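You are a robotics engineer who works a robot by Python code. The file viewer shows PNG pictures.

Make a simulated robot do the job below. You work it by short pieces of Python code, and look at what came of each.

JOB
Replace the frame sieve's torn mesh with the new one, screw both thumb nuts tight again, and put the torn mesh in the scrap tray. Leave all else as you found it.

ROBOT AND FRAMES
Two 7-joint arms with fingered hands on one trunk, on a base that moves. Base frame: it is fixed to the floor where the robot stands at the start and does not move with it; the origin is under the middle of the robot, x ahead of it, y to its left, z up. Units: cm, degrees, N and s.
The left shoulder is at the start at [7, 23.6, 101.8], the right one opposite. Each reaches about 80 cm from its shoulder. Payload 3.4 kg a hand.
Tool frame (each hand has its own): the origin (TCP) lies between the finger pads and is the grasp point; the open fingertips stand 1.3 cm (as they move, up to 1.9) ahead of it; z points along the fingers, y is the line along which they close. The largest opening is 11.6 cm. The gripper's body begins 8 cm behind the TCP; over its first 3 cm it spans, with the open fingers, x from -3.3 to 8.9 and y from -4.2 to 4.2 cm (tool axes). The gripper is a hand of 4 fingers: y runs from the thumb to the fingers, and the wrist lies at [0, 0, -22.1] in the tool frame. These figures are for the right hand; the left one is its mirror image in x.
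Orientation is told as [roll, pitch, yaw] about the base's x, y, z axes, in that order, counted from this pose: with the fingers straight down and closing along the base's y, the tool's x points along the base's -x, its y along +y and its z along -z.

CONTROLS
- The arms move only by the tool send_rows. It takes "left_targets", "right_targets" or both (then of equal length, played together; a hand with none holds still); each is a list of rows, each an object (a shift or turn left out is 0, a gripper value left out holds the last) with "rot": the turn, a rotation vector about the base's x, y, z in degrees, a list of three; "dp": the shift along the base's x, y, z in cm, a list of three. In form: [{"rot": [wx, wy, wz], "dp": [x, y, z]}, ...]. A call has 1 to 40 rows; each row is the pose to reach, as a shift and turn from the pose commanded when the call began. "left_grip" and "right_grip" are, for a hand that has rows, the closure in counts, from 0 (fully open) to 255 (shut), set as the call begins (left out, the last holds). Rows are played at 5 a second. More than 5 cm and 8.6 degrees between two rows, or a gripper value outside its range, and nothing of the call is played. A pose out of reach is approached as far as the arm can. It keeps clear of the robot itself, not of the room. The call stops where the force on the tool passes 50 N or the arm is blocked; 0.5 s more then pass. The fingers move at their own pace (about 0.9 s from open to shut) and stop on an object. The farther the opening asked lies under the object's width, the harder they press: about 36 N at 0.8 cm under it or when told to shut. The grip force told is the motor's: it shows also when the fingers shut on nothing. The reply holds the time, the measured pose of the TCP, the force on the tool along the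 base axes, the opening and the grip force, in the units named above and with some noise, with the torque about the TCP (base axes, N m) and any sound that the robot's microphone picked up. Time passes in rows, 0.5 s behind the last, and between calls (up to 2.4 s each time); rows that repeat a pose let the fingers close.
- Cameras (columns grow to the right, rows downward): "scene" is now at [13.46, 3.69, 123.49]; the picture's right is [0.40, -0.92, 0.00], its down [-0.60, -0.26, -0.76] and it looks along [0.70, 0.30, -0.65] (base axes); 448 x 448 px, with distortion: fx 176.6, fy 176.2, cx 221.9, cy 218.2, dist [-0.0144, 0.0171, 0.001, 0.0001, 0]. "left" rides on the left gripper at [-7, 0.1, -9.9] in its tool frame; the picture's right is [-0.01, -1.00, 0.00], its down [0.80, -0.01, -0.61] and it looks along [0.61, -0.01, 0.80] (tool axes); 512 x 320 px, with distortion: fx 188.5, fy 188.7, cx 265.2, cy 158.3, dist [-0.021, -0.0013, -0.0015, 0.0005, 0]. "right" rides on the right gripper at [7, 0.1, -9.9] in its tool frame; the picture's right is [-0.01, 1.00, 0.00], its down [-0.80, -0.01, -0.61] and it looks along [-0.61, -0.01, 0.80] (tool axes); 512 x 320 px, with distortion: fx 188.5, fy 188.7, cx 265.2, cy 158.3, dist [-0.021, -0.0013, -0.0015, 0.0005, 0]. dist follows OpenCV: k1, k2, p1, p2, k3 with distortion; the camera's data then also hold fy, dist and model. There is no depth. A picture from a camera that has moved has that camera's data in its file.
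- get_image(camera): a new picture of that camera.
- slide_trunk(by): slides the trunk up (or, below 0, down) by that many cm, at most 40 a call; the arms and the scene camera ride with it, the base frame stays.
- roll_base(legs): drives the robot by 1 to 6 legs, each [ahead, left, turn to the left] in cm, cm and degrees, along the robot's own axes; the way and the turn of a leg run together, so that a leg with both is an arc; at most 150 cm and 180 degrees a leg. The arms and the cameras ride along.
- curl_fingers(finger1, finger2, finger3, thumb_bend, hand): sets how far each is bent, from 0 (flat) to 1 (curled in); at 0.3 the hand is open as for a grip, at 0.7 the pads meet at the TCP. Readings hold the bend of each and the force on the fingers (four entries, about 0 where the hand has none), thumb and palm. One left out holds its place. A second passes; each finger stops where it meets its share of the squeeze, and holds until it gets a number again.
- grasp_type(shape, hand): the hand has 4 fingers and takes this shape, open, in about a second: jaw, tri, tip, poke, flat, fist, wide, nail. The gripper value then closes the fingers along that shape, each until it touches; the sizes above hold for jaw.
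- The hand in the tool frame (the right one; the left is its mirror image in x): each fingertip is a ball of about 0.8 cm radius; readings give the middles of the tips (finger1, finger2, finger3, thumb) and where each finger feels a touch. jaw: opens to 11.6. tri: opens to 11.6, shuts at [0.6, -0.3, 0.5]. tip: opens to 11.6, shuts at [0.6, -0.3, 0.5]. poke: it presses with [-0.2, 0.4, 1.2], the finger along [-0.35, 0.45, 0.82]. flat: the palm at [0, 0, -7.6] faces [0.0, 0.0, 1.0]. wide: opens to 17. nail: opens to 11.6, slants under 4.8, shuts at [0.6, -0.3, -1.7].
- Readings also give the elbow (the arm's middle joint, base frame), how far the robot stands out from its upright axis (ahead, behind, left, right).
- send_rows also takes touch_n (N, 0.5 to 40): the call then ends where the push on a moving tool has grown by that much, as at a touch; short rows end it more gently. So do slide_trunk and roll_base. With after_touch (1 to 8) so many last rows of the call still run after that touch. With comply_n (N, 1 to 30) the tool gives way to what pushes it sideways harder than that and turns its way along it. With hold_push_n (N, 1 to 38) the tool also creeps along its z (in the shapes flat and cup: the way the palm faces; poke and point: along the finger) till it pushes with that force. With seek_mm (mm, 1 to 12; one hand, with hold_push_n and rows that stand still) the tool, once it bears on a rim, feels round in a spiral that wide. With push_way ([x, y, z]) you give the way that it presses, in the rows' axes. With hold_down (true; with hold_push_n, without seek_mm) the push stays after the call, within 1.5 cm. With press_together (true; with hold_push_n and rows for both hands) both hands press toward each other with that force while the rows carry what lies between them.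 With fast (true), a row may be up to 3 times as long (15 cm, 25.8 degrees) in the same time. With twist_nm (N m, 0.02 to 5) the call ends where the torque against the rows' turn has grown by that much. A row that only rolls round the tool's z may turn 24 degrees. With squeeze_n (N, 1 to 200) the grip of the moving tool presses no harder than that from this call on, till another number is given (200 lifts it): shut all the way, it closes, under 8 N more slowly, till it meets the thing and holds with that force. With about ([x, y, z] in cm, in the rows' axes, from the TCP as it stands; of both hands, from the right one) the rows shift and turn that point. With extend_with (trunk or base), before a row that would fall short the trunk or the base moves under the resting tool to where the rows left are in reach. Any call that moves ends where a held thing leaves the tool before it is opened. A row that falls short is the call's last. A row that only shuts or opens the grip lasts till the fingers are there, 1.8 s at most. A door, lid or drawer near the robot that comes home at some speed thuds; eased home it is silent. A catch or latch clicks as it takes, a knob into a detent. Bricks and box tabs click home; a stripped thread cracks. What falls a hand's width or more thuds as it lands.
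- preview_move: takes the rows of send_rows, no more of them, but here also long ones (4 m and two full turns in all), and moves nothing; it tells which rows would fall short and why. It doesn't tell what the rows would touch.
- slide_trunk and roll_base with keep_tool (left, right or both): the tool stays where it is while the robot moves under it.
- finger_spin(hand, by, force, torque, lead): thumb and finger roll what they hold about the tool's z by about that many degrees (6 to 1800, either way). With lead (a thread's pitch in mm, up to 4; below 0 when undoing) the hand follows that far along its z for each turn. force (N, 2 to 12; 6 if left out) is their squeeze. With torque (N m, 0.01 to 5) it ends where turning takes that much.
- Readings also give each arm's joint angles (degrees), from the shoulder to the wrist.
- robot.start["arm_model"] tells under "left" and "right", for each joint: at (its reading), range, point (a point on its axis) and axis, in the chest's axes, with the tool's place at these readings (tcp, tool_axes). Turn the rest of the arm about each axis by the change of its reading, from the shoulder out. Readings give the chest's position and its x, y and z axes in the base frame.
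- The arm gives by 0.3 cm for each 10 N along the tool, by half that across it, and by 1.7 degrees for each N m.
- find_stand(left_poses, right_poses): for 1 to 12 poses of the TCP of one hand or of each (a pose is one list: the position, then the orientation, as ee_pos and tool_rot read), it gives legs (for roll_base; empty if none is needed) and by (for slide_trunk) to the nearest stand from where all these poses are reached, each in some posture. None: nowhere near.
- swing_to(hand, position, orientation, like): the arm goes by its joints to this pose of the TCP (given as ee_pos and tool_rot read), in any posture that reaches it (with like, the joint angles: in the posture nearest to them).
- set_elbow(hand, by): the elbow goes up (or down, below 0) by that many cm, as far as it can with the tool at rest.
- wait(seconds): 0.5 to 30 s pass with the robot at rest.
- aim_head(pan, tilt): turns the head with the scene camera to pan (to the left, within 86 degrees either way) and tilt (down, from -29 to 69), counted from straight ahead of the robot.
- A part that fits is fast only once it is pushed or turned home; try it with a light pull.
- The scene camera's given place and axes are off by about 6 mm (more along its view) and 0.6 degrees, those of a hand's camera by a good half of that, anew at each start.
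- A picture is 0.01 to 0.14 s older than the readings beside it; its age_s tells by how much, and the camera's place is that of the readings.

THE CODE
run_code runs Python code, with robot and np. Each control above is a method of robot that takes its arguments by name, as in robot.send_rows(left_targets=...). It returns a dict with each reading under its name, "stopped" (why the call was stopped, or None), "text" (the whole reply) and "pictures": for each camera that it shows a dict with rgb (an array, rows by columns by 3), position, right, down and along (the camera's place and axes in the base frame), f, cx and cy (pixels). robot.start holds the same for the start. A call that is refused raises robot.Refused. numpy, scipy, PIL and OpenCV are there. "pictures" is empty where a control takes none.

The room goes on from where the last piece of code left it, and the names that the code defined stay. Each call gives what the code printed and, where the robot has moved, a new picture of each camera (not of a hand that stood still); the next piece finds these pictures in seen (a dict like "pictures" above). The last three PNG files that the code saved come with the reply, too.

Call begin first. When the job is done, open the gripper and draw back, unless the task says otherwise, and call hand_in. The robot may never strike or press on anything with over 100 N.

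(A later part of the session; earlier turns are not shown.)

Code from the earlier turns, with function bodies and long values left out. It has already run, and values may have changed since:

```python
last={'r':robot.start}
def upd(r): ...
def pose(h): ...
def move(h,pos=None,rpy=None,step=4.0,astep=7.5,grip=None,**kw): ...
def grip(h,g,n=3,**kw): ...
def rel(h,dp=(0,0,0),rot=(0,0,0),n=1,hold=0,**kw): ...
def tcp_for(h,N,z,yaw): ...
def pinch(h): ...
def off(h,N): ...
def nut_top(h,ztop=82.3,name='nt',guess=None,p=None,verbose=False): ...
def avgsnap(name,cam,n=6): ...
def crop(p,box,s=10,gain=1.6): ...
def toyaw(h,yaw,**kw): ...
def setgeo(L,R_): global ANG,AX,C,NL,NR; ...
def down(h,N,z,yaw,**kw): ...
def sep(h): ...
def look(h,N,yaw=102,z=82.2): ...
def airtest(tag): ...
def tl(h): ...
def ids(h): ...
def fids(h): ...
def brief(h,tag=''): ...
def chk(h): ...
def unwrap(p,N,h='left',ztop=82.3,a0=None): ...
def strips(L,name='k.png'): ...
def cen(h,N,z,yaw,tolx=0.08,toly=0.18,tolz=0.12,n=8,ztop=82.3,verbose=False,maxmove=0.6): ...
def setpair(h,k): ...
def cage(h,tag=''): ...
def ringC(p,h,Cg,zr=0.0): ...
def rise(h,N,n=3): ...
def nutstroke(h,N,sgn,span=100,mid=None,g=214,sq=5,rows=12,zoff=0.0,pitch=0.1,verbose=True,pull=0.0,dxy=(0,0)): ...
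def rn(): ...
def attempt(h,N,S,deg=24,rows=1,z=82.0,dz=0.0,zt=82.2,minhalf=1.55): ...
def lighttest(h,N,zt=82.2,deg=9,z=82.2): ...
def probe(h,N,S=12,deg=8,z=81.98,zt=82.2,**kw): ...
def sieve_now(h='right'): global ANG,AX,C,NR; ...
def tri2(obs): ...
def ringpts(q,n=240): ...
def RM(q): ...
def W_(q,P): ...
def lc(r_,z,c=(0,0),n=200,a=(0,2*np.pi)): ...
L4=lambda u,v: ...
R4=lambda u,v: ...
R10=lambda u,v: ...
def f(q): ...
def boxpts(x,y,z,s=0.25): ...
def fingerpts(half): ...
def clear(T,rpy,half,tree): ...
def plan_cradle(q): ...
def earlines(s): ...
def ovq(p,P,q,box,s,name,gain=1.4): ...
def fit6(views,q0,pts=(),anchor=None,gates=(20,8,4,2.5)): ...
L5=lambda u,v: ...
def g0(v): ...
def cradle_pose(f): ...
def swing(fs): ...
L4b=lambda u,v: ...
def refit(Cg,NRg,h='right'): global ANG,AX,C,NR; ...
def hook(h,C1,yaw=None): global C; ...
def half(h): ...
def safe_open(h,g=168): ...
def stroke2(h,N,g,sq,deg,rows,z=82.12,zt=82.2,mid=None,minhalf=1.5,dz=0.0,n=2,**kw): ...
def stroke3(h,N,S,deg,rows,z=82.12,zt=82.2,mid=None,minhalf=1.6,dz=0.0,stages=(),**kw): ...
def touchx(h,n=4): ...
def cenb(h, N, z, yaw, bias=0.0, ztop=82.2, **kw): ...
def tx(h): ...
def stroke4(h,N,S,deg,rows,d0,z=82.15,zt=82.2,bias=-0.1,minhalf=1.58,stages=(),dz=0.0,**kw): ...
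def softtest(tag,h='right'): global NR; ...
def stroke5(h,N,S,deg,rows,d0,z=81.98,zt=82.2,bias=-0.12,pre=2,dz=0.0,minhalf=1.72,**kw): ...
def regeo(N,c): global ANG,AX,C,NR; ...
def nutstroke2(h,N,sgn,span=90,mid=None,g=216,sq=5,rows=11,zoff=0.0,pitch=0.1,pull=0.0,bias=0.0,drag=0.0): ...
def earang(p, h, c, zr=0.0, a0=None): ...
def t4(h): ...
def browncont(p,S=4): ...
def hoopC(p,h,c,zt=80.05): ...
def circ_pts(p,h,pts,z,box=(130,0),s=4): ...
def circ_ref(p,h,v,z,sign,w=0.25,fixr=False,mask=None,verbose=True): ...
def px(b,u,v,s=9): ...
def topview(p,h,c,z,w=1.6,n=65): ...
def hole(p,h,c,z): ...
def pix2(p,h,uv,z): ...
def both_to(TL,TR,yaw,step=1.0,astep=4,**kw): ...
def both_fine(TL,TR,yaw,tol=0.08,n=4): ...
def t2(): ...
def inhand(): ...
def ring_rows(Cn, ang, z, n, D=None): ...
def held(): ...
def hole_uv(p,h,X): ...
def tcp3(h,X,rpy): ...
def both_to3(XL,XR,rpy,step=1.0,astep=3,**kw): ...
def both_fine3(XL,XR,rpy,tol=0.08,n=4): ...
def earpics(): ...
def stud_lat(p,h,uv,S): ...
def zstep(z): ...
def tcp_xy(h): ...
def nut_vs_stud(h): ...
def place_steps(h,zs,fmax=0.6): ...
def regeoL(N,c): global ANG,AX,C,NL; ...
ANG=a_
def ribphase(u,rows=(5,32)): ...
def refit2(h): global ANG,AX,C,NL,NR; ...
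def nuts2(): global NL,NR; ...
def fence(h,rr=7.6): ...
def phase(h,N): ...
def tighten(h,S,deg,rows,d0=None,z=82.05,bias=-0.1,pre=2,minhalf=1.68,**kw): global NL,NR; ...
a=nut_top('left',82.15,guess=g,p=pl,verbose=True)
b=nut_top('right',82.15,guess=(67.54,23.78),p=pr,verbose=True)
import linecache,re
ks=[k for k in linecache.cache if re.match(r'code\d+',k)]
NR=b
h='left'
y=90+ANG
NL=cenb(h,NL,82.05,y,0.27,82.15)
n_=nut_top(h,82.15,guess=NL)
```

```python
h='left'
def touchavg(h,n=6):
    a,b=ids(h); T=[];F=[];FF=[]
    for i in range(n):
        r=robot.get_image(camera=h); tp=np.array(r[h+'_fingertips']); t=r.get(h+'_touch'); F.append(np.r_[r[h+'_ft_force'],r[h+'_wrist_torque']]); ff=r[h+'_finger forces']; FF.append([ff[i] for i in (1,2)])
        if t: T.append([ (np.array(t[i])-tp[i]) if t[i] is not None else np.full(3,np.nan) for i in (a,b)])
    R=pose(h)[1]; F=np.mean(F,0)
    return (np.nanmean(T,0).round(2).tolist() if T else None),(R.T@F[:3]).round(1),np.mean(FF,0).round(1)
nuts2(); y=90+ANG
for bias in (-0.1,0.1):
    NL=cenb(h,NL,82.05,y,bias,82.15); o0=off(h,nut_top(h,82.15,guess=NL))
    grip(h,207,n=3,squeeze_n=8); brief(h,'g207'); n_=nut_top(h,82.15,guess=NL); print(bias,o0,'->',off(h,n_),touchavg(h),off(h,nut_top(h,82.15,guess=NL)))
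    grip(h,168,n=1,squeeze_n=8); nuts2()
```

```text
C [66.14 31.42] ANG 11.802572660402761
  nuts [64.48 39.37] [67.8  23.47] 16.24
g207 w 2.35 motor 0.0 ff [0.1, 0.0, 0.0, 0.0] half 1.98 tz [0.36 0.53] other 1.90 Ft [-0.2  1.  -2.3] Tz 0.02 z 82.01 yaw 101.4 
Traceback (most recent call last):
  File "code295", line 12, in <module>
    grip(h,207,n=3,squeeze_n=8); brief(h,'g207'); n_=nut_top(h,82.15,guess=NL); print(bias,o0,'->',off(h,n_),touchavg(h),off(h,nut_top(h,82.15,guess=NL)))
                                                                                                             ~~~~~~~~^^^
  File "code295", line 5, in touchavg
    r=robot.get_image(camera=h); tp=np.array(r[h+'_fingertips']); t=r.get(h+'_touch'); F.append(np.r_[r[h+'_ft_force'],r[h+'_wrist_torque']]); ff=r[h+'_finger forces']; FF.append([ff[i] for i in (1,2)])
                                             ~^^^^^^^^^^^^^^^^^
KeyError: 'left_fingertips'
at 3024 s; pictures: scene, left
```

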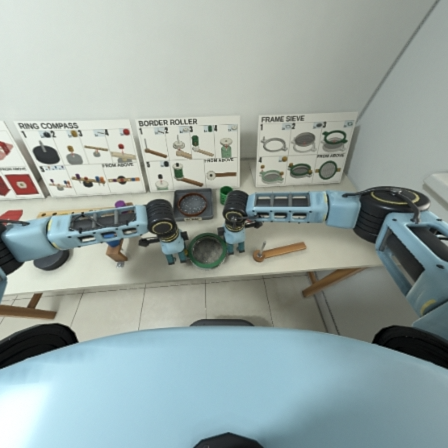

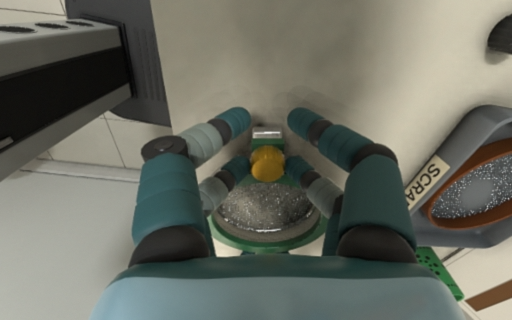

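```python
def touchavg(h,n=4):
    a,b=ids(h); T=[];F=[];FF=[];H=[]
    for i in range(n):
        r=upd(robot.wait(seconds=0.5)); tp=np.array(r[h+'_fingertips']); t=r.get(h+'_touch'); F.append(np.r_[r.get(h+'_mean force') or r[h+'_ft_force'],r[h+'_wrist_torque']]); ff=r[h+'_finger forces']; FF.append([ff[i] for i in (1,2)]); H.append(half(h))
        if t: T.append([ (np.array(t[i])-tp[i]) if t[i] is not None else np.full(3,np.nan) for i in (a,b)])
    R=pose(h)[1]; F=np.mean(F,0)
    return (np.nanmean(T,0).round(2).tolist() if T else None),'F',(R.T@F[:3]).round(1),'T',(R.T@F[3:]).round(2),'ff',np.mean(FF,0).round(1),'half',round(np.mean(H),2)
print(touchavg(h),off(h,nut_top(h,82.15,guess=NL)))
print(last['r']['text'])
crop(avgsnap('k','left',4),(215,120,315,220),s=8,gain=1.4).save('a.png')
crop(avgsnap('k','right',4),(215,215,315,265),s=8,gain=1.4).save('b.png')
crop(avgsnap('k','scene',4),(150,220,250,280),s=9,gain=1.3).save('c.png')
```

```text
(None, 'F', array([ 0.1,  0.3, -0.7]), 'T', array([-0.  ,  0.01, -0.01]), 'ff', array([0.1, 0. ]), 'half', np.float64(2.0)) [-0.02 -0.04]
clock: 3026.3
left_ee_pos: [64.1, 41.33, 82.01]
left_tool_rot: [-0.4, 0.2, 101.4]
left_ft_force: [-0.3, 0.9, 1.1]
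left_mean force: [-0.47, 0.12, 0.84]
left_wrist_torque: [-0.04, 0.02, 0.02]
left_width: 2.41
left_finger_force: 0.0
left_shape: jaw
left_bend: [0.62, 0.62, 0.62, 0.62]
left_finger forces: [0.0, 0.1, 0.0, 0.1, 0.0, 0.0]
left_fingertips: [[-1.89, 1.89, 0.49], [1.83, 2.01, 0.5], [1.9, -2.0, 0.53], [-1.92, -1.91, 0.35]]
left_joint angles: [60.2, 49.7, -88.8, 118.1, 62.2, -80.1, -97.5]
left_elbow: [51.68, 68.36, 110.68]
right_ee_pos: [67.95, 22.27, 80.92]
right_tool_rot: [-0.1, -0.1, 101.7]
right_ft_force: [0.3, 0.7, 0.3]
right_mean force: [-0.3, 0.23, -0.17]
right_wrist_torque: [0.0, 0.01, 0.02]
right_width: 2.42
right_finger_force: 0.1
right_shape: jaw
right_bend: [0.62, 0.61, 0.61, 0.62]
right_finger forces: [0.1, 0.0, 0.0, 0.1, 0.0, 0.0]
right_fingertips: [[2.0, 1.99, 0.58], [-1.86, 2.01, 0.47], [-1.93, -2.03, 0.46], [1.78, -2.09, 0.52]]
right_joint angles: [72.2, 22.1, -100.7, 95.8, -109.0, 74.8, 65.6]
right_elbow: [58.82, -5.29, 111.72]
trunk travel left (down, up): [-71.1, 22.9]
robot x, y, heading: [26.65, 26.23, -0.5]
stands out: [47.2, 26.3, 48.8, 37.6]
chest position: [27.27, 26.12, 120.46]
chest axes: [[1.0, -0.0093, -0.0026], [0.0093, 1.0, -0.0005], [0.0026, 0.0005, 1.0]]
head pan, tilt: [0.1, 55.0]
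stops so far: 2, the hardest at 88 N
at 3026 s; pictures: scene, a.png, b.png, c.png
```

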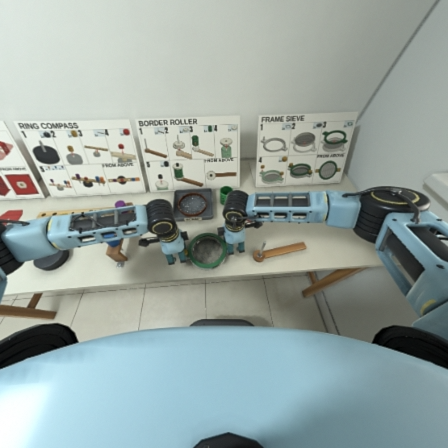

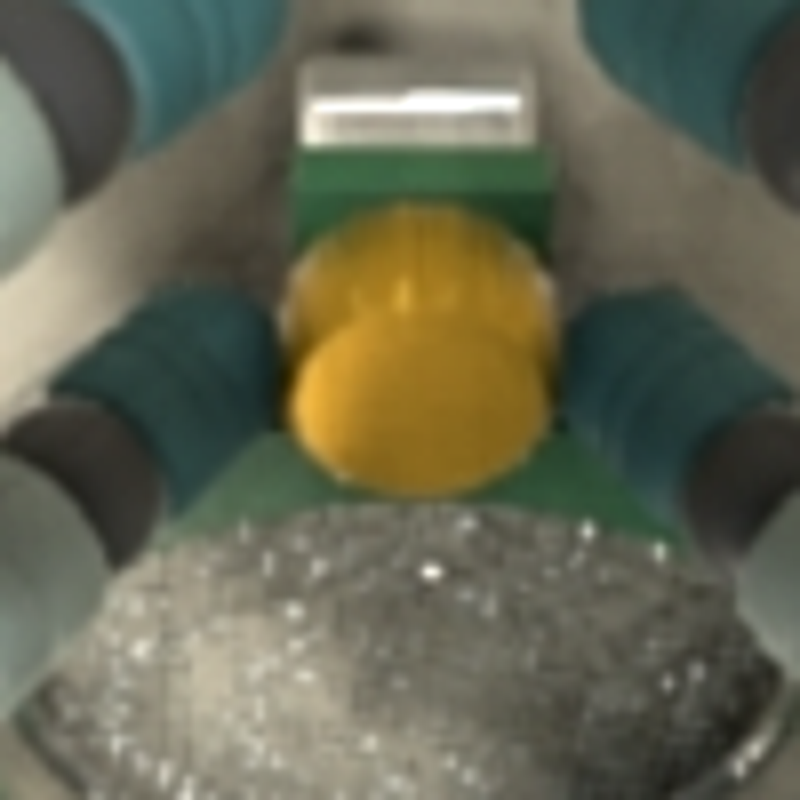

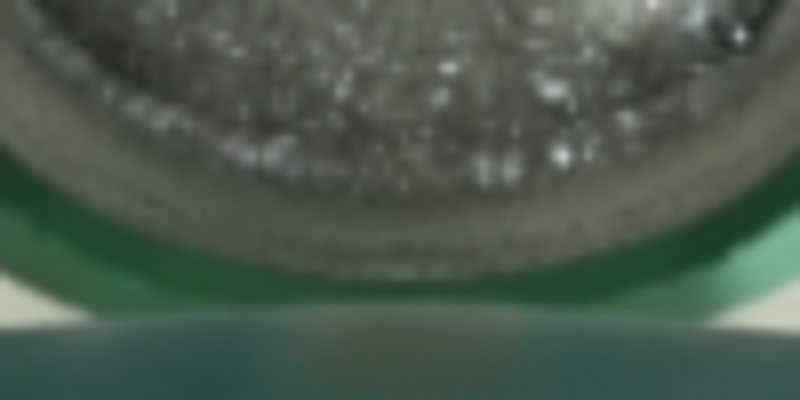

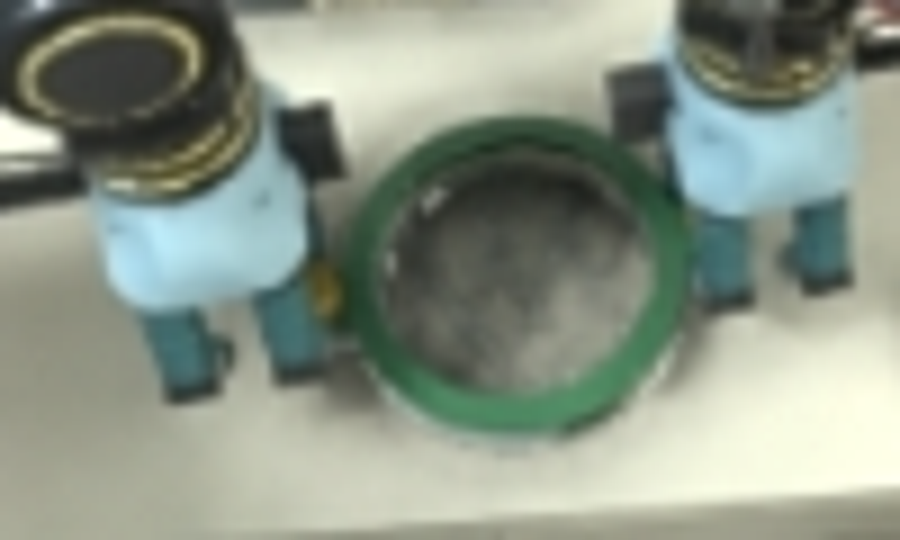

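```python
for g_ in (211,215):
    grip(h,g_,n=3,squeeze_n=10); brief(h,f'g{g_}'); print('   ',off(h,nut_top(h,82.15,guess=NL)),tx(h)); print('   ',touchavg(h,2),off(h,nut_top(h,82.15,guess=NL)))
    if abs(off(h,nut_top(h,82.15,guess=NL))[0])>0.4: break
crop(avgsnap('k','left',4),(215,120,315,220),s=8,gain=1.4).save('a.png')
```

```text
g211 w 1.88 motor 0.0 ff [0.0, 0.1, 0.1, 0.1] half 1.97 tz [0.5  0.49] other 1.79 Ft [ 0.1  0.2 -0.8] Tz -0.02 z 81.97 yaw 101.4 
    [ 0.06 -0.02] None
    (None, 'F', array([-0.2,  0.2, -1.6]), 'T', array([-0.02,  0.03, -0.02]), 'ff', array([0.1, 0. ]), 'half', np.float64(2.02)) [-0.03 -0.1 ]
g215 w 1.85 motor 0.1 ff [0.0, 0.1, 0.0, 0.0] half 1.94 tz [0.51 0.44] other 1.79 Ft [-1.2  0.3 -1.7] Tz 0.0 z 81.97 yaw 101.5 
    [-0.01 -0.11] None
    (None, 'F', array([-0.8, -0.2, -2.2]), 'T', array([-0.02,  0.01,  0.  ]), 'ff', array([0. , 0.1]), 'half', np.float64(1.94)) [-0.02 -0.1 ]
at 3031 s; pictures: scene, left, a.png
```

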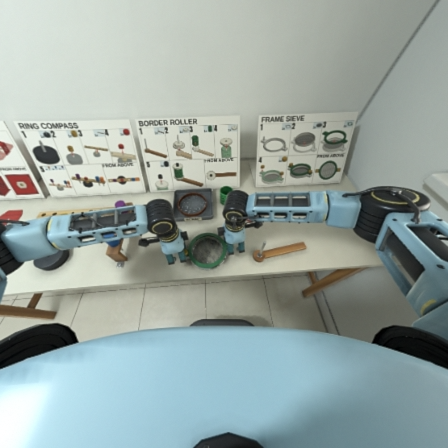

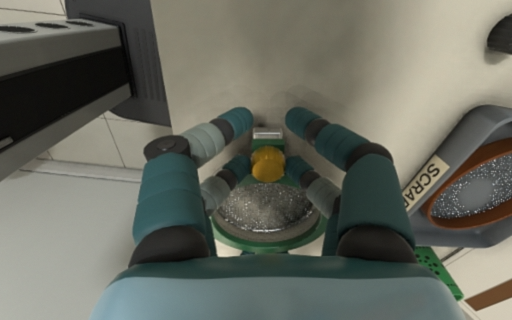

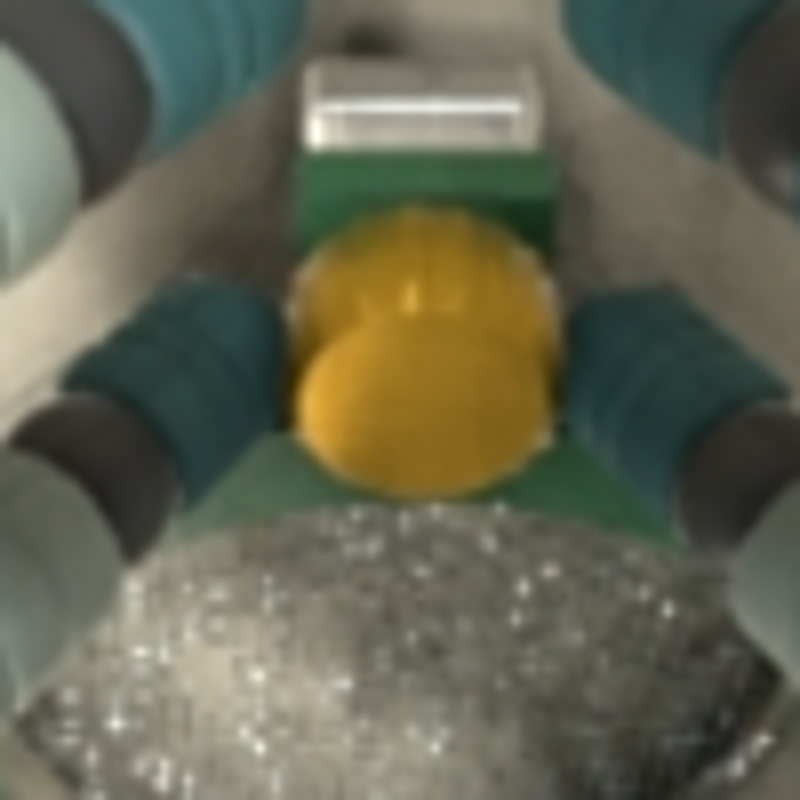

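```python
for g_ in (220,225):
    grip(h,g_,n=3,squeeze_n=12); brief(h,f'g{g_}'); o=off(h,nut_top(h,82.15,guess=NL)); print('   ',o,tx(h))
    if abs(o[0])>0.35: break
    print('   ',touchavg(h,1),off(h,nut_top(h,82.15,guess=NL)))
    if abs(off(h,nut_top(h,82.15,guess=NL))[0])>0.35: break
crop(avgsnap('k','left',4),(215,120,315,220),s=8,gain=1.4).save('a.png'); print(t4(h))
```

```text
g220 w 1.56 motor 0.1 ff [0.0, 0.1, 0.0, 0.1] half 1.94 tz [0.51 0.44] other 1.53 Ft [-1.6 -0.3 -4.6] Tz 0.01 z 82.00 yaw 101.5 
    [-0.03 -0.05] None
    (None, 'F', array([-1.5, -0. , -3.2]), 'T', array([-0.01,  0.03,  0.01]), 'ff', array([0.2, 0.2]), 'half', np.float64(1.94)) [-0.02 -0.06]
g225 w 1.31 motor 0.1 ff [0.0, 0.1, 0.0, 0.1] half 1.78 tz [0.56 0.47] other 1.48 Ft [ 0.1  0.7 -2.8] Tz 0.04 z 82.10 yaw 101.5 
    [-0.02  0.11] None
    (None, 'F', array([-1. ,  0. , -3.4]), 'T', array([-0.  ,  0.05, -0.02]), 'ff', array([0.2, 0.2]), 'half', np.float64(1.78)) [-0.01  0.1 ]
w 1.34 m 0.0 ff [0.0, 0.2, 0.2, 0.0] tips y [ 1.46  1.79 -1.77 -1.5 ] z [0.57 0.56 0.47 0.51] touch None F [-0.26, 1.02, 3.37] z 82.09
at 3033 s; pictures: scene, left, a.png
```

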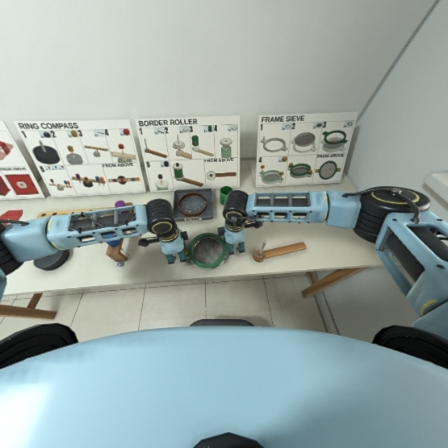

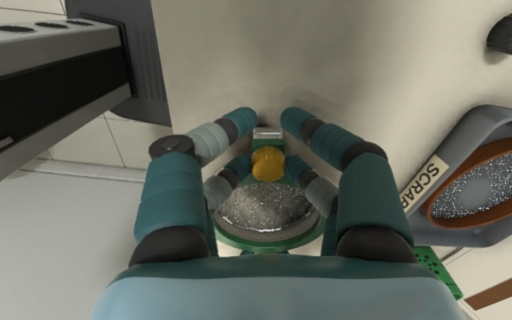

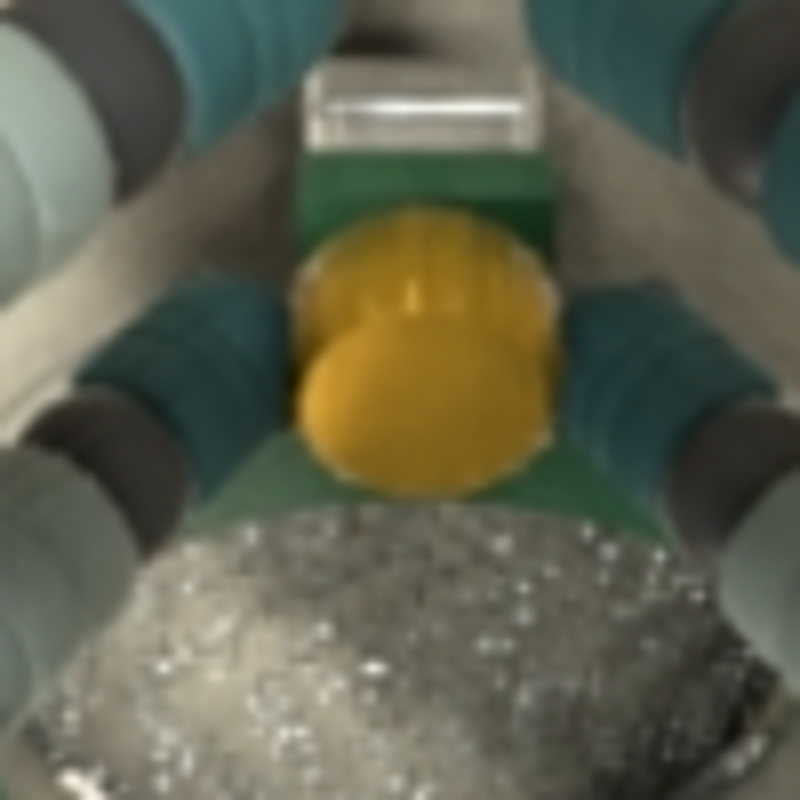

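```python
grip(h,168,n=1,squeeze_n=8); y=90+ANG
NL=cenb(h,NL,82.3,y,0.0,82.15); print(off(h,nut_top(h,82.15,guess=NL)))
for g_ in (212,222):
    grip(h,g_,n=3,squeeze_n=12); brief(h,f'g{g_}'); o=off(h,nut_top(h,82.15,guess=NL)); print('   ',o,tx(h))
    if abs(o[0])>0.35: break
    print('   ',touchavg(h,1),off(h,nut_top(h,82.15,guess=NL)))
    if abs(off(h,nut_top(h,82.15,guess=NL))[0])>0.35: break
crop(avgsnap('k','left',4),(215,120,315,220),s=8,gain=1.4).save('a.png'); print(t4(h))
```

```text
[0.07 0.01]
g212 w 1.99 motor 0.0 ff [0.0, 0.0, 0.1, 0.1] half 1.99 tz [0.51 0.45] other 1.82 Ft [ 0.   0.4 -1.2] Tz 0.01 z 82.39 yaw 102.0 
    [-0.07  0.01] None
    (None, 'F', array([-0.5,  0.2, -2.4]), 'T', array([-0.02,  0.02,  0.02]), 'ff', array([0., 0.]), 'half', np.float64(2.05)) [-0.07  0.12]
g222 w 1.47 motor 0.1 ff [0.0, 0.0, 0.0, 0.1] half 1.67 tz [0.55 0.38] other 1.52 Ft [ 0.1 -1.8 -8.6] Tz 0.0 z 82.87 yaw 102.0 
    [ 0.12 -0.24] None
    (None, 'F', array([-1.1, -0.3, -4.7]), 'T', array([ 0.02,  0.07, -0.02]), 'ff', array([0.1, 0. ]), 'half', np.float64(1.86)) [ 0.08 -0.07]
w 1.5 m 0.1 ff [0.0, 0.1, 0.0, 0.0] tips y [ 1.5   1.8  -1.92 -1.54] z [0.52 0.53 0.5  0.55] touch None F [0.04, 1.19, 4.7] z 82.44
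at 3042 s; pictures: scene, left, a.png
```

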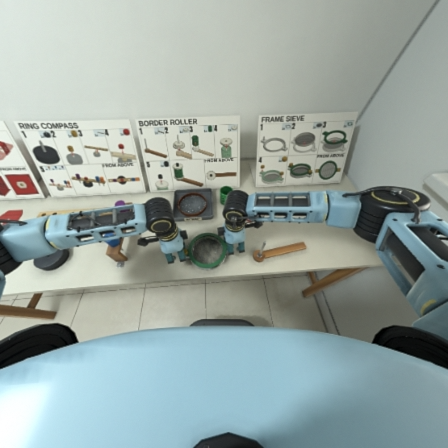

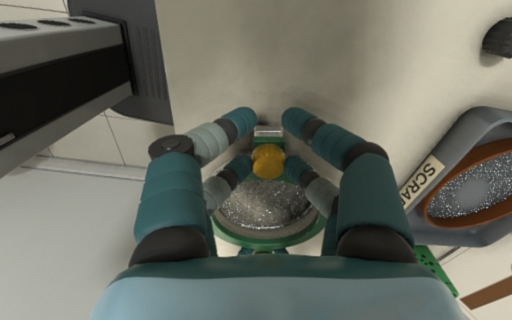

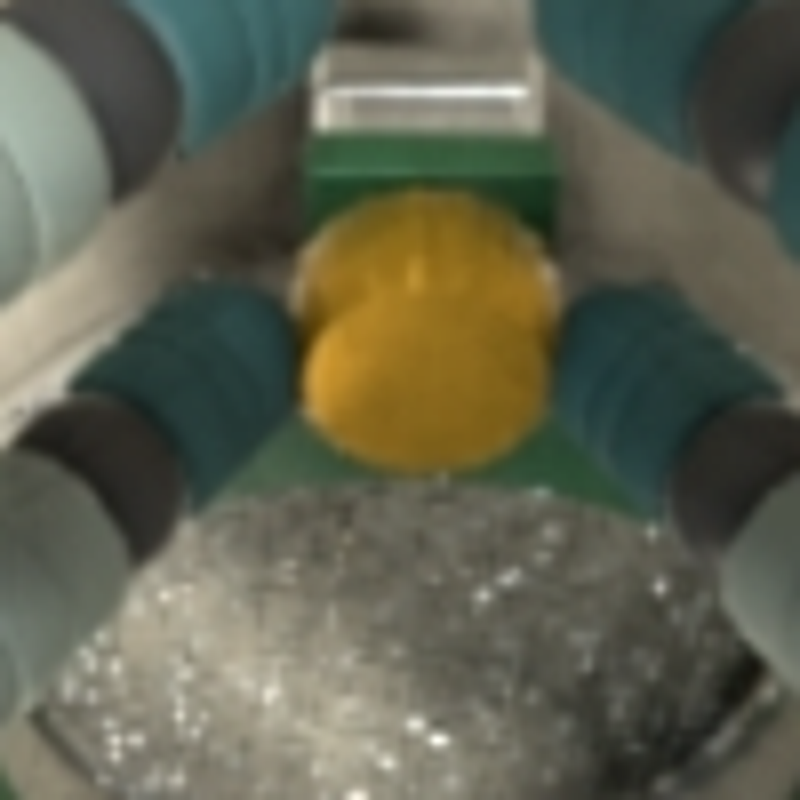

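```python
grip(h,168,n=1,squeeze_n=8); y=90+ANG
NL=cenb(h,NL,81.75,y,0.0,82.15); print(off(h,nut_top(h,82.15,guess=NL)))
for g_ in (212,222):
    grip(h,g_,n=3,squeeze_n=12); brief(h,f'g{g_}'); o=off(h,nut_top(h,82.15,guess=NL)); print('   ',o,tx(h))
    if abs(o[0])>0.35: break
    print('   ',touchavg(h,1),off(h,nut_top(h,82.15,guess=NL)))
    if abs(off(h,nut_top(h,82.15,guess=NL))[0])>0.35: break
crop(avgsnap('k','left',4),(215,120,315,220),s=8,gain=1.4).save('a.png'); print(t4(h))
```

```text
[-0.03 -0.12]
g212 w 2.06 motor 0.1 ff [0.0, 0.0, 0.0, 0.1] half 1.87 tz [0.47 0.35] other 1.78 Ft [-0.8  0.4 -0.4] Tz -0.02 z 81.75 yaw 101.8 
    [ 0.04 -0.15] None
    (None, 'F', array([-0.6,  0.2, -2.1]), 'T', array([-0.02,  0.02, -0.01]), 'ff', array([0., 0.]), 'half', np.float64(1.86)) [ 0.03 -0.18]
g222 w 1.65 motor 0.0 ff [0.0, 0.0, 0.1, 0.1] half 1.85 tz [0.47 0.51] other 1.46 Ft [-0.2  0.3 -0.9] Tz 0.01 z 81.77 yaw 101.9 
    [ 0.   -0.09] None
    (None, 'F', array([-1.2,  0.1, -3.5]), 'T', array([-0.03,  0.03,  0.01]), 'ff', array([0.3, 0.2]), 'half', np.float64(1.86)) [-0.02 -0.09]
w 1.65 m 0.1 ff [0.0, 0.3, 0.2, 0.1] tips y [ 1.48  1.86 -1.85 -1.43] z [0.46 0.47 0.51 0.42] touch None F [-0.38, 1.13, 3.54] z 81.78
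at 3048 s; pictures: scene, left, a.png
```

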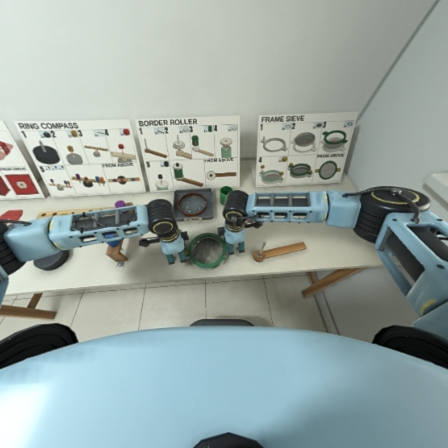

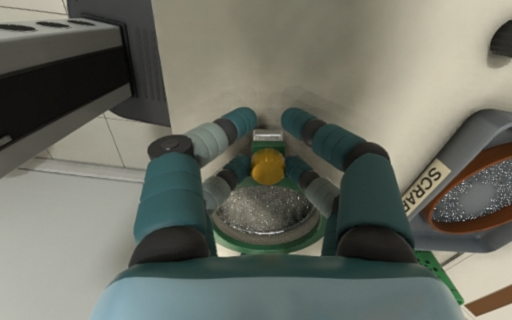

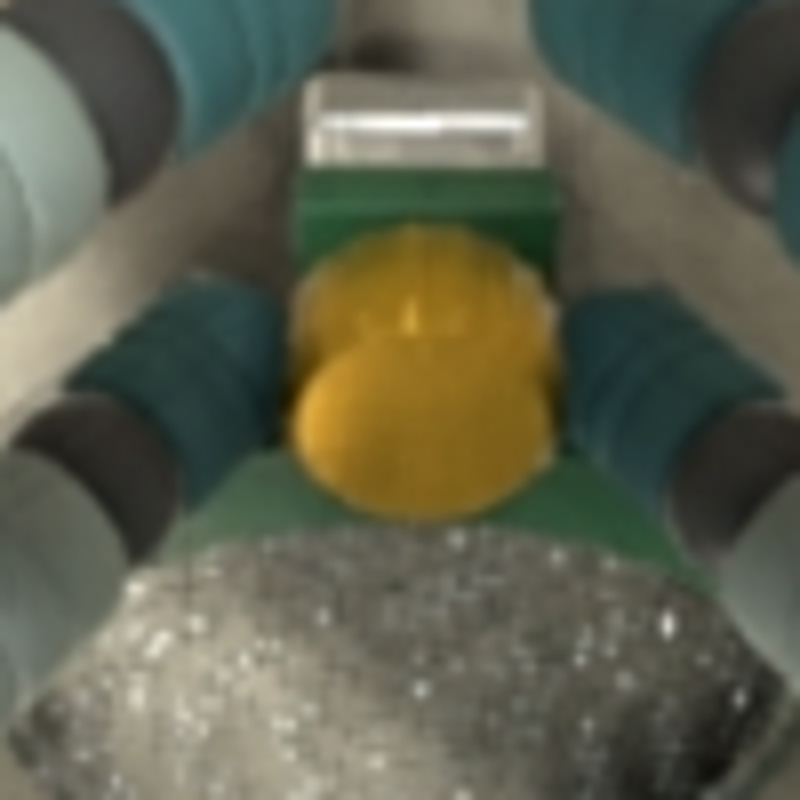

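```python
grip(h,168,n=2,squeeze_n=8); rel(h,dp=(0,0,3),n=3)
r=grip(h,255,n=5,squeeze_n=12); print(t4(h)); print(r['left_bend'],r['left_fingertips'])
r=grip(h,168,n=3,squeeze_n=12); print(t4(h))
print([l for l in r['text'].splitlines() if not l.startswith(('left_','right_'))])
```

```text
w 0.01 m 11.9 ff [0.1, 0.0, 0.1, 0.0] tips y [ 0.17  0.67 -0.23 -0.72] z [0.39 0.45 0.34 0.39] touch None F [0.11, 0.02, 0.03] z 84.54
[0.73, 0.71, 0.73, 0.71] [[-1.88, 0.17, 0.39], [1.87, 0.67, 0.45], [1.91, -0.23, 0.34], [-1.9, -0.72, 0.39]]
w 3.87 m 0.1 ff [0.1, 0.0, 0.0, 0.0] tips y [ 2.79  2.73 -2.9  -2.78] z [0.54 0.48 0.4  0.52] touch None F [-0.18, -0.18, 0.14] z 84.54
['clock: 3054.1', "left joints allow a turn about the tool's z of: [80.0, -290.0]", 'trunk travel left (down, up): [-71.1, 22.9]', 'robot x, y, heading: [26.65, 26.23, -0.5]', 'stands out: [47.2, 26.3, 49.1, 37.6]', 'chest position: [27.21, 26.31, 120.41]', 'chest axes: [[1.0, -0.0093, -0.0027], [0.0093, 1.0, -0.0006], [0.0028, 0.0005, 1.0]]', 'head pan, tilt: [0.1, 55.0]', 'stops so far: 2, the hardest at 88 N']
at 3054 s; pictures: scene, left
```

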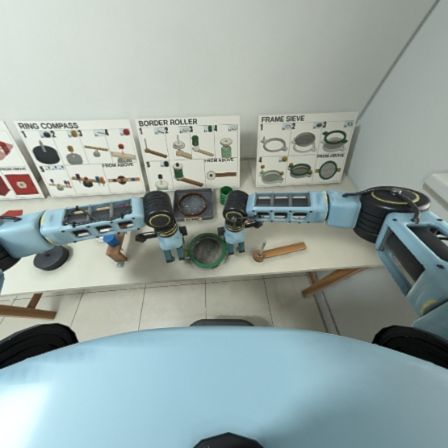

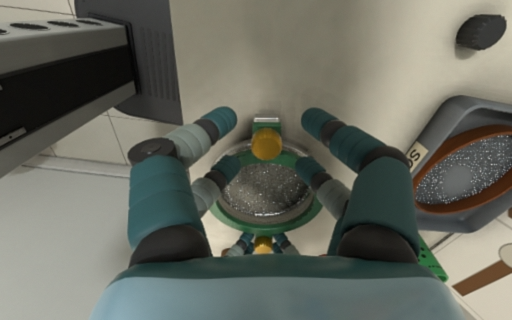

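```python
upd(robot.grasp_type(shape='jaw',hand='left')); grip(h,168,n=4,squeeze_n=12); y=90+ANG
NL=nut_top(h,82.15,guess=NL); down(h,NL,82.1,y)
NL=cenb(h,NL,81.95,y,0.03,82.15); print(off(h,nut_top(h,82.15,guess=NL)))
r=grip(h,222,n=3,squeeze_n=12); brief(h,'g222'); o=off(h,nut_top(h,82.15,guess=NL)); print('   ',o,tx(h)); print(t4(h))
print('   ',touchavg(h,1),off(h,nut_top(h,82.15,guess=NL))); print(last['r']['text'])
```

```text
[0.03 0.07]
g222 w 1.36 motor 0.2 ff [0.1, 0.0, 12.5, 7.7] half 0.71 tz [0.12 0.05] other 1.54 Ft [ -1.2   1.1 -20.6] Tz -0.02 z 82.71 yaw 101.9 
Traceback (most recent call last):
  File "code302", line 4, in <module>
    r=grip(h,222,n=3,squeeze_n=12); brief(h,'g222'); o=off(h,nut_top(h,82.15,guess=NL)); print('   ',o,tx(h)); print(t4(h))
                                                       ~~~^^^^^^^^^^^^^^^^^^^^^^^^^^^^^
  File "code94", line 20, in off
    p,R=pose(h); return (R.T@(np.r_[N,p[2]]-p))[:2]-[SG[h]*1.9,0]
                              ~~~~~~~~~~~~~^~
ValueError: operands could not be broadcast together with shapes (2,) (3,)
at 3061 s; pictures: scene, left
```

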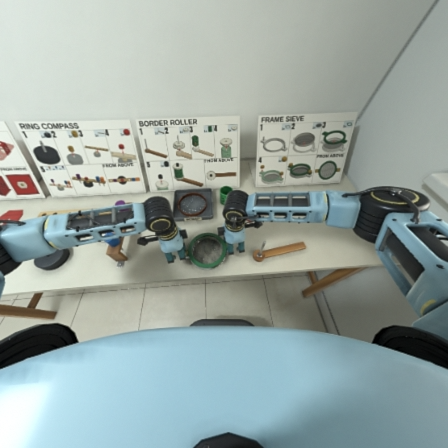

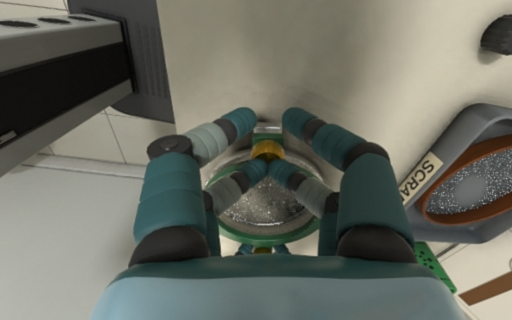

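```python
print(t4(h)); r=rel(h,dp=(0,0,1.8),n=4); print(t4(h))
r=grip(h,168,n=2,squeeze_n=8); print(t4(h)); nuts2()
crop(avgsnap('k','left',4),(205,100,325,240),s=5,gain=1.4).save('a.png')
crop(avgsnap('k','right',4),(205,110,325,260),s=5,gain=1.4).save('b.png')
```

```text
w 1.36 m 0.2 ff [0.1, 12.5, 7.7, 0.0] tips y [ 1.48  0.71 -0.72 -1.6 ] z [0.31 0.12 0.05 0.53] touch [None, [-0.1, -0.0, 0.5], [-0.1, -0.1, 0.6], None] F [-0.7, 0.76, 9.74] z 82.71
w 1.47 m 0.0 ff [0.1, 0.0, 0.0, 0.0] tips y [ 1.48  1.63 -1.59 -1.6 ] z [0.31 0.6  0.48 0.53] touch None F [0.4, 1.1, 0.1] z 83.84
w 3.84 m 0.0 ff [0.0, 0.0, 0.0, 0.0] tips y [ 2.73  2.76 -2.79 -2.78] z [0.44 0.53 0.48 0.54] touch None F [0.24, -0.07, 0.43] z 83.83
C [66.07 31.55] ANG 10.646020616394445
  nuts [64.55 39.61] [67.59 23.48] 16.42
at 3064 s; pictures: scene, left, a.png, b.png
```

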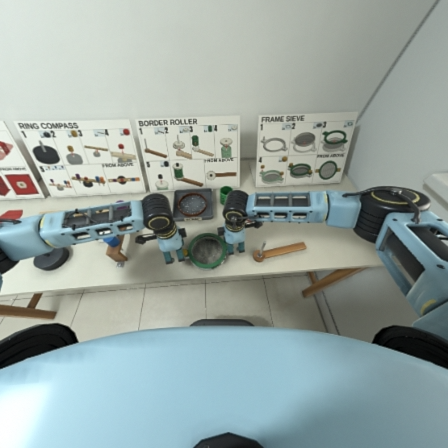

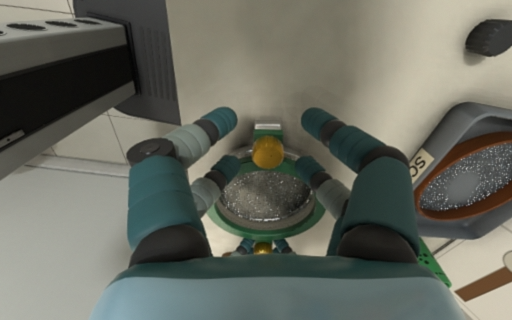

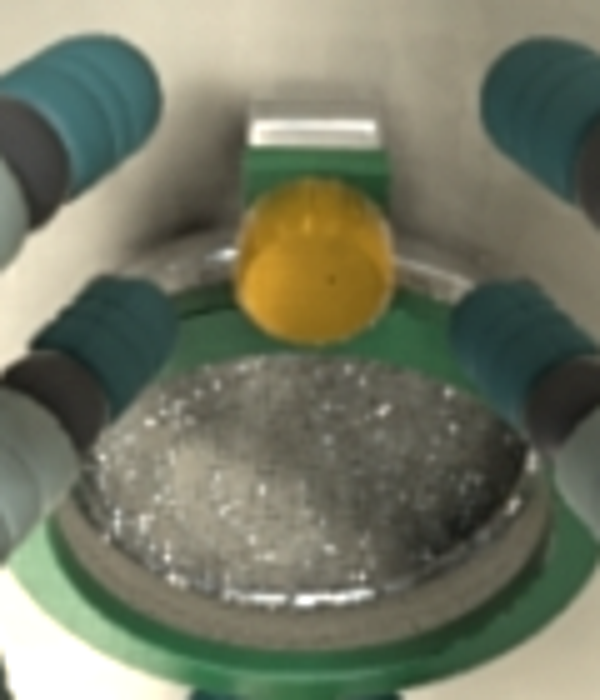

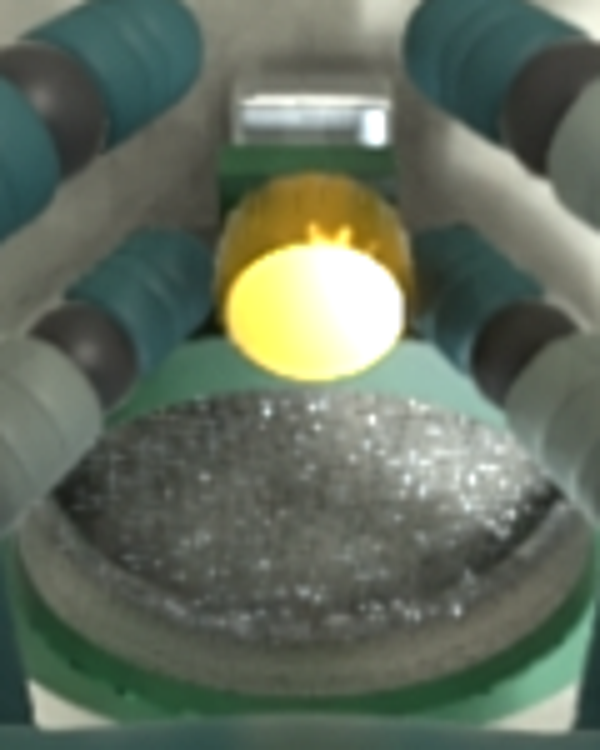

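```python
h='left'; y=90+ANG
down(h,NL,82.1,y)
for d in (20,15,10,5,-10):
    y=90+ANG+d; toyaw(h,y); NL=cenb(h,NL,81.8,y,0.03,82.15,tolx=0.08,n=5)
    r=grip(h,214,n=2,squeeze_n=6); brief(h,f'd {d}'); print('     ',tx(h),off(h,nut_top(h,82.15,guess=NL)))
    assert half(h)>1.2
    grip(h,168,n=1,squeeze_n=6)
```

```text
d 20 w 1.96 motor 0.0 ff [0.1, 0.0, 0.0, 0.0] half 1.81 tz [0.48 0.47] other 1.76 Ft [ 0.5  1.1 -6. ] Tz -0.03 z 82.11 yaw 120.4 
      None [-0.62 -0.12]
d 15 w 1.87 motor 0.0 ff [0.0, 0.0, 0.0, 0.1] half 1.83 tz [0.5  0.46] other 1.67 Ft [-1.7 -0.4 -1.8] Tz 0.01 z 81.78 yaw 115.3 
      None [ 0.65 -0.07]
d 10 w 1.9 motor 0.1 ff [0.0, 0.0, 0.1, 0.0] half 1.92 tz [0.5  0.47] other 1.65 Ft [-0.5 -0.  -3.9] Tz -0.05 z 81.82 yaw 110.6 
      None [0.04 0.01]
d 5 w 1.85 motor 0.1 ff [0.0, 0.0, 0.1, 0.0] half 1.92 tz [0.45 0.42] other 1.69 Ft [0.4 0.6 0. ] Tz 0.0 z 81.78 yaw 105.9 
      None [0.1  0.02]
d -10 w 1.93 motor 0.1 ff [0.1, 0.1, 3.0, 2.8] half 1.88 tz [0.49 0.5 ] other 1.25 Ft [-0.7 -0.1  1. ] Tz 0.01 z 81.76 yaw 90.6 
      [[-0.02, -0.6, -0.02], [0.02, 0.56, -0.04]] [ 0.05 -0.06]
at 3090 s; pictures: scene, left
```

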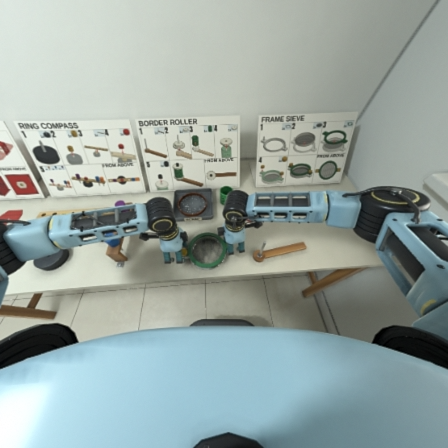

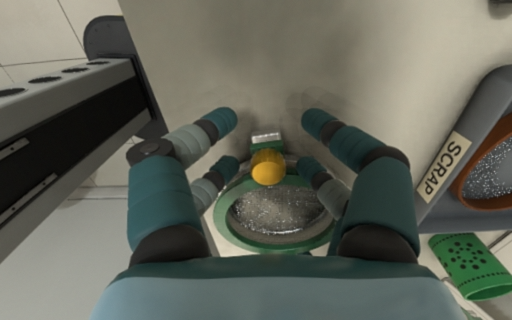

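```python
for d in (0,-10,-20,-30,5,30):
    y=90+ANG+d; toyaw(h,y); NL=cenb(h,NL,81.8,y,0.05,82.15,tolx=0.08,n=5)
    r=grip(h,214,n=2,squeeze_n=6); brief(h,f'd {d}'); print('     ',tx(h),off(h,nut_top(h,82.15,guess=NL)),'right',r['right_finger forces'][1:3],r['left_joint angles'])
    assert half(h)>1.2
    grip(h,168,n=1,squeeze_n=6)
toyaw(h,90+ANG); nuts2()
```

```text
d 0 w 1.94 motor 0.0 ff [0.0, 0.0, 4.4, 4.2] half 1.83 tz [0.39 0.42] other 1.16 Ft [-0.2  0.6 -0.1] Tz 0.01 z 81.80 yaw 100.5 
      [[-0.04, -0.58, 0.06], [0.05, 0.58, 0.0]] [0.13 0.09] right [0.0, 0.0] [58.5, 49.5, -86.9, 117.4, 61.6, -81.1, -99.4]
d -10 w 1.84 motor 0.1 ff [0.0, 0.0, 0.1, 0.0] half 1.66 tz [0.34 0.48] other 1.50 Ft [ 1.7 -2.5 -1.6] Tz -0.06 z 81.81 yaw 91.2 
      None [-1.03 -0.15] right [0.1, 0.0] [59.7, 48.5, -87.7, 115.9, 62.9, -81.5, -109.2]
d -20 w 1.92 motor 0.2 ff [0.1, 0.1, 0.1, 0.0] half 1.91 tz [0.55 0.55] other 1.75 Ft [-2.1 -0.3 -5.7] Tz 0.07 z 81.87 yaw 81.1 
      None [ 0.3  -0.03] right [0.0, 0.0] [60.5, 50.3, -87.9, 115.4, 64.2, -79.4, -121.3]
d -30 w 1.95 motor 0.1 ff [0.0, 0.1, 0.0, 0.1] half 1.81 tz [0.54 0.31] other 1.67 Ft [ 2.  -0.2 -6.4] Tz 0.0 z 82.17 yaw 70.5 
      None [-0.51 -0.04] right [0.1, 0.0] [61.8, 48.7, -88.4, 113.3, 65.3, -79.4, -132.2]
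d 5 w 1.84 motor 0.1 ff [0.0, 0.0, 0.1, 0.0] half 1.71 tz [0.38 0.43] other 1.71 Ft [0.3 0.1 0.3] Tz -0.02 z 81.88 yaw 105.4 
Traceback (most recent call last):
  File "code306", line 3, in <module>
    r=grip(h,214,n=2,squeeze_n=6); brief(h,f'd {d}'); print('     ',tx(h),off(h,nut_top(h,82.15,guess=NL)),'right',r['right_finger forces'][1:3],r['left_joint angles'])
                                                                          ~~~^^^^^^^^^^^^^^^^^^^^^^^^^^^^^
  File "code94", line 20, in off
    p,R=pose(h); return (R.T@(np.r_[N,p[2]]-p))[:2]-[SG[h]*1.9,0]
                              ~~~~~~~~~~~~~^~
ValueError: operands could not be broadcast together with shapes (2,) (3,)
at 3120 s; pictures: scene, left
```

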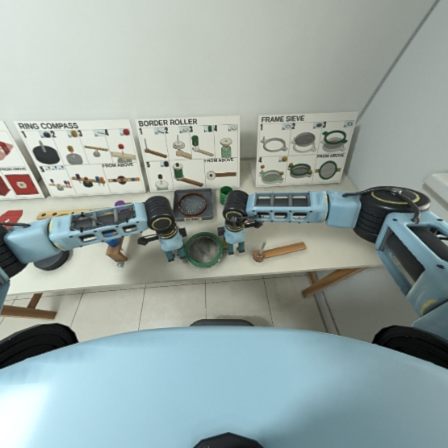

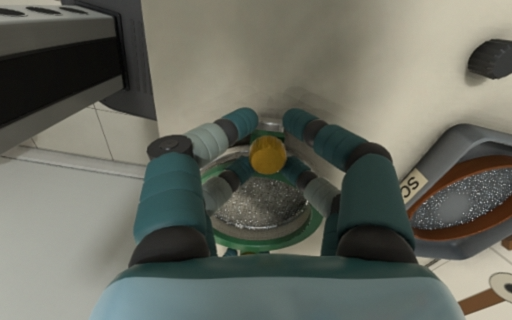

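```python
r=upd(robot.wait(seconds=0.5)); print(t4('left')); print(t4('right'))
pl=avgsnap('L','left',4); pr=avgsnap('R','right',4); ps=avgsnap('S','scene',4)
crop(pl,(185,80,345,270),5,1.4).save('l.png'); crop(pr,(185,90,345,270),5,1.3).save('r.png'); crop(ps,(150,215,260,285),8,1.2).save('s.png')
print(nut_top('right',82.15,guess=NR,p=pr),NR,pinch('left'),pinch('right'))
```

```text
w 1.84 m 0.0 ff [0.0, 0.0, 0.1, 0.1] tips y [ 1.71  1.78 -1.72 -1.67] z [0.48 0.41 0.5  0.56] touch None F [-0.44, 0.37, 0.85] z 81.81
w 2.42 m 0.0 ff [0.0, 0.1, 0.0, 0.0] tips y [ 1.99  2.03 -2.09 -2.09] z [0.58 0.49 0.4  0.52] touch None F [-0.01, 0.25, -0.11] z 80.78
[67.71 24.93] [67.59 23.48] [65.63 40.   81.36] [67.5  24.33 80.34]
at 3120 s; pictures: scene, l.png, r.png, s.png
```

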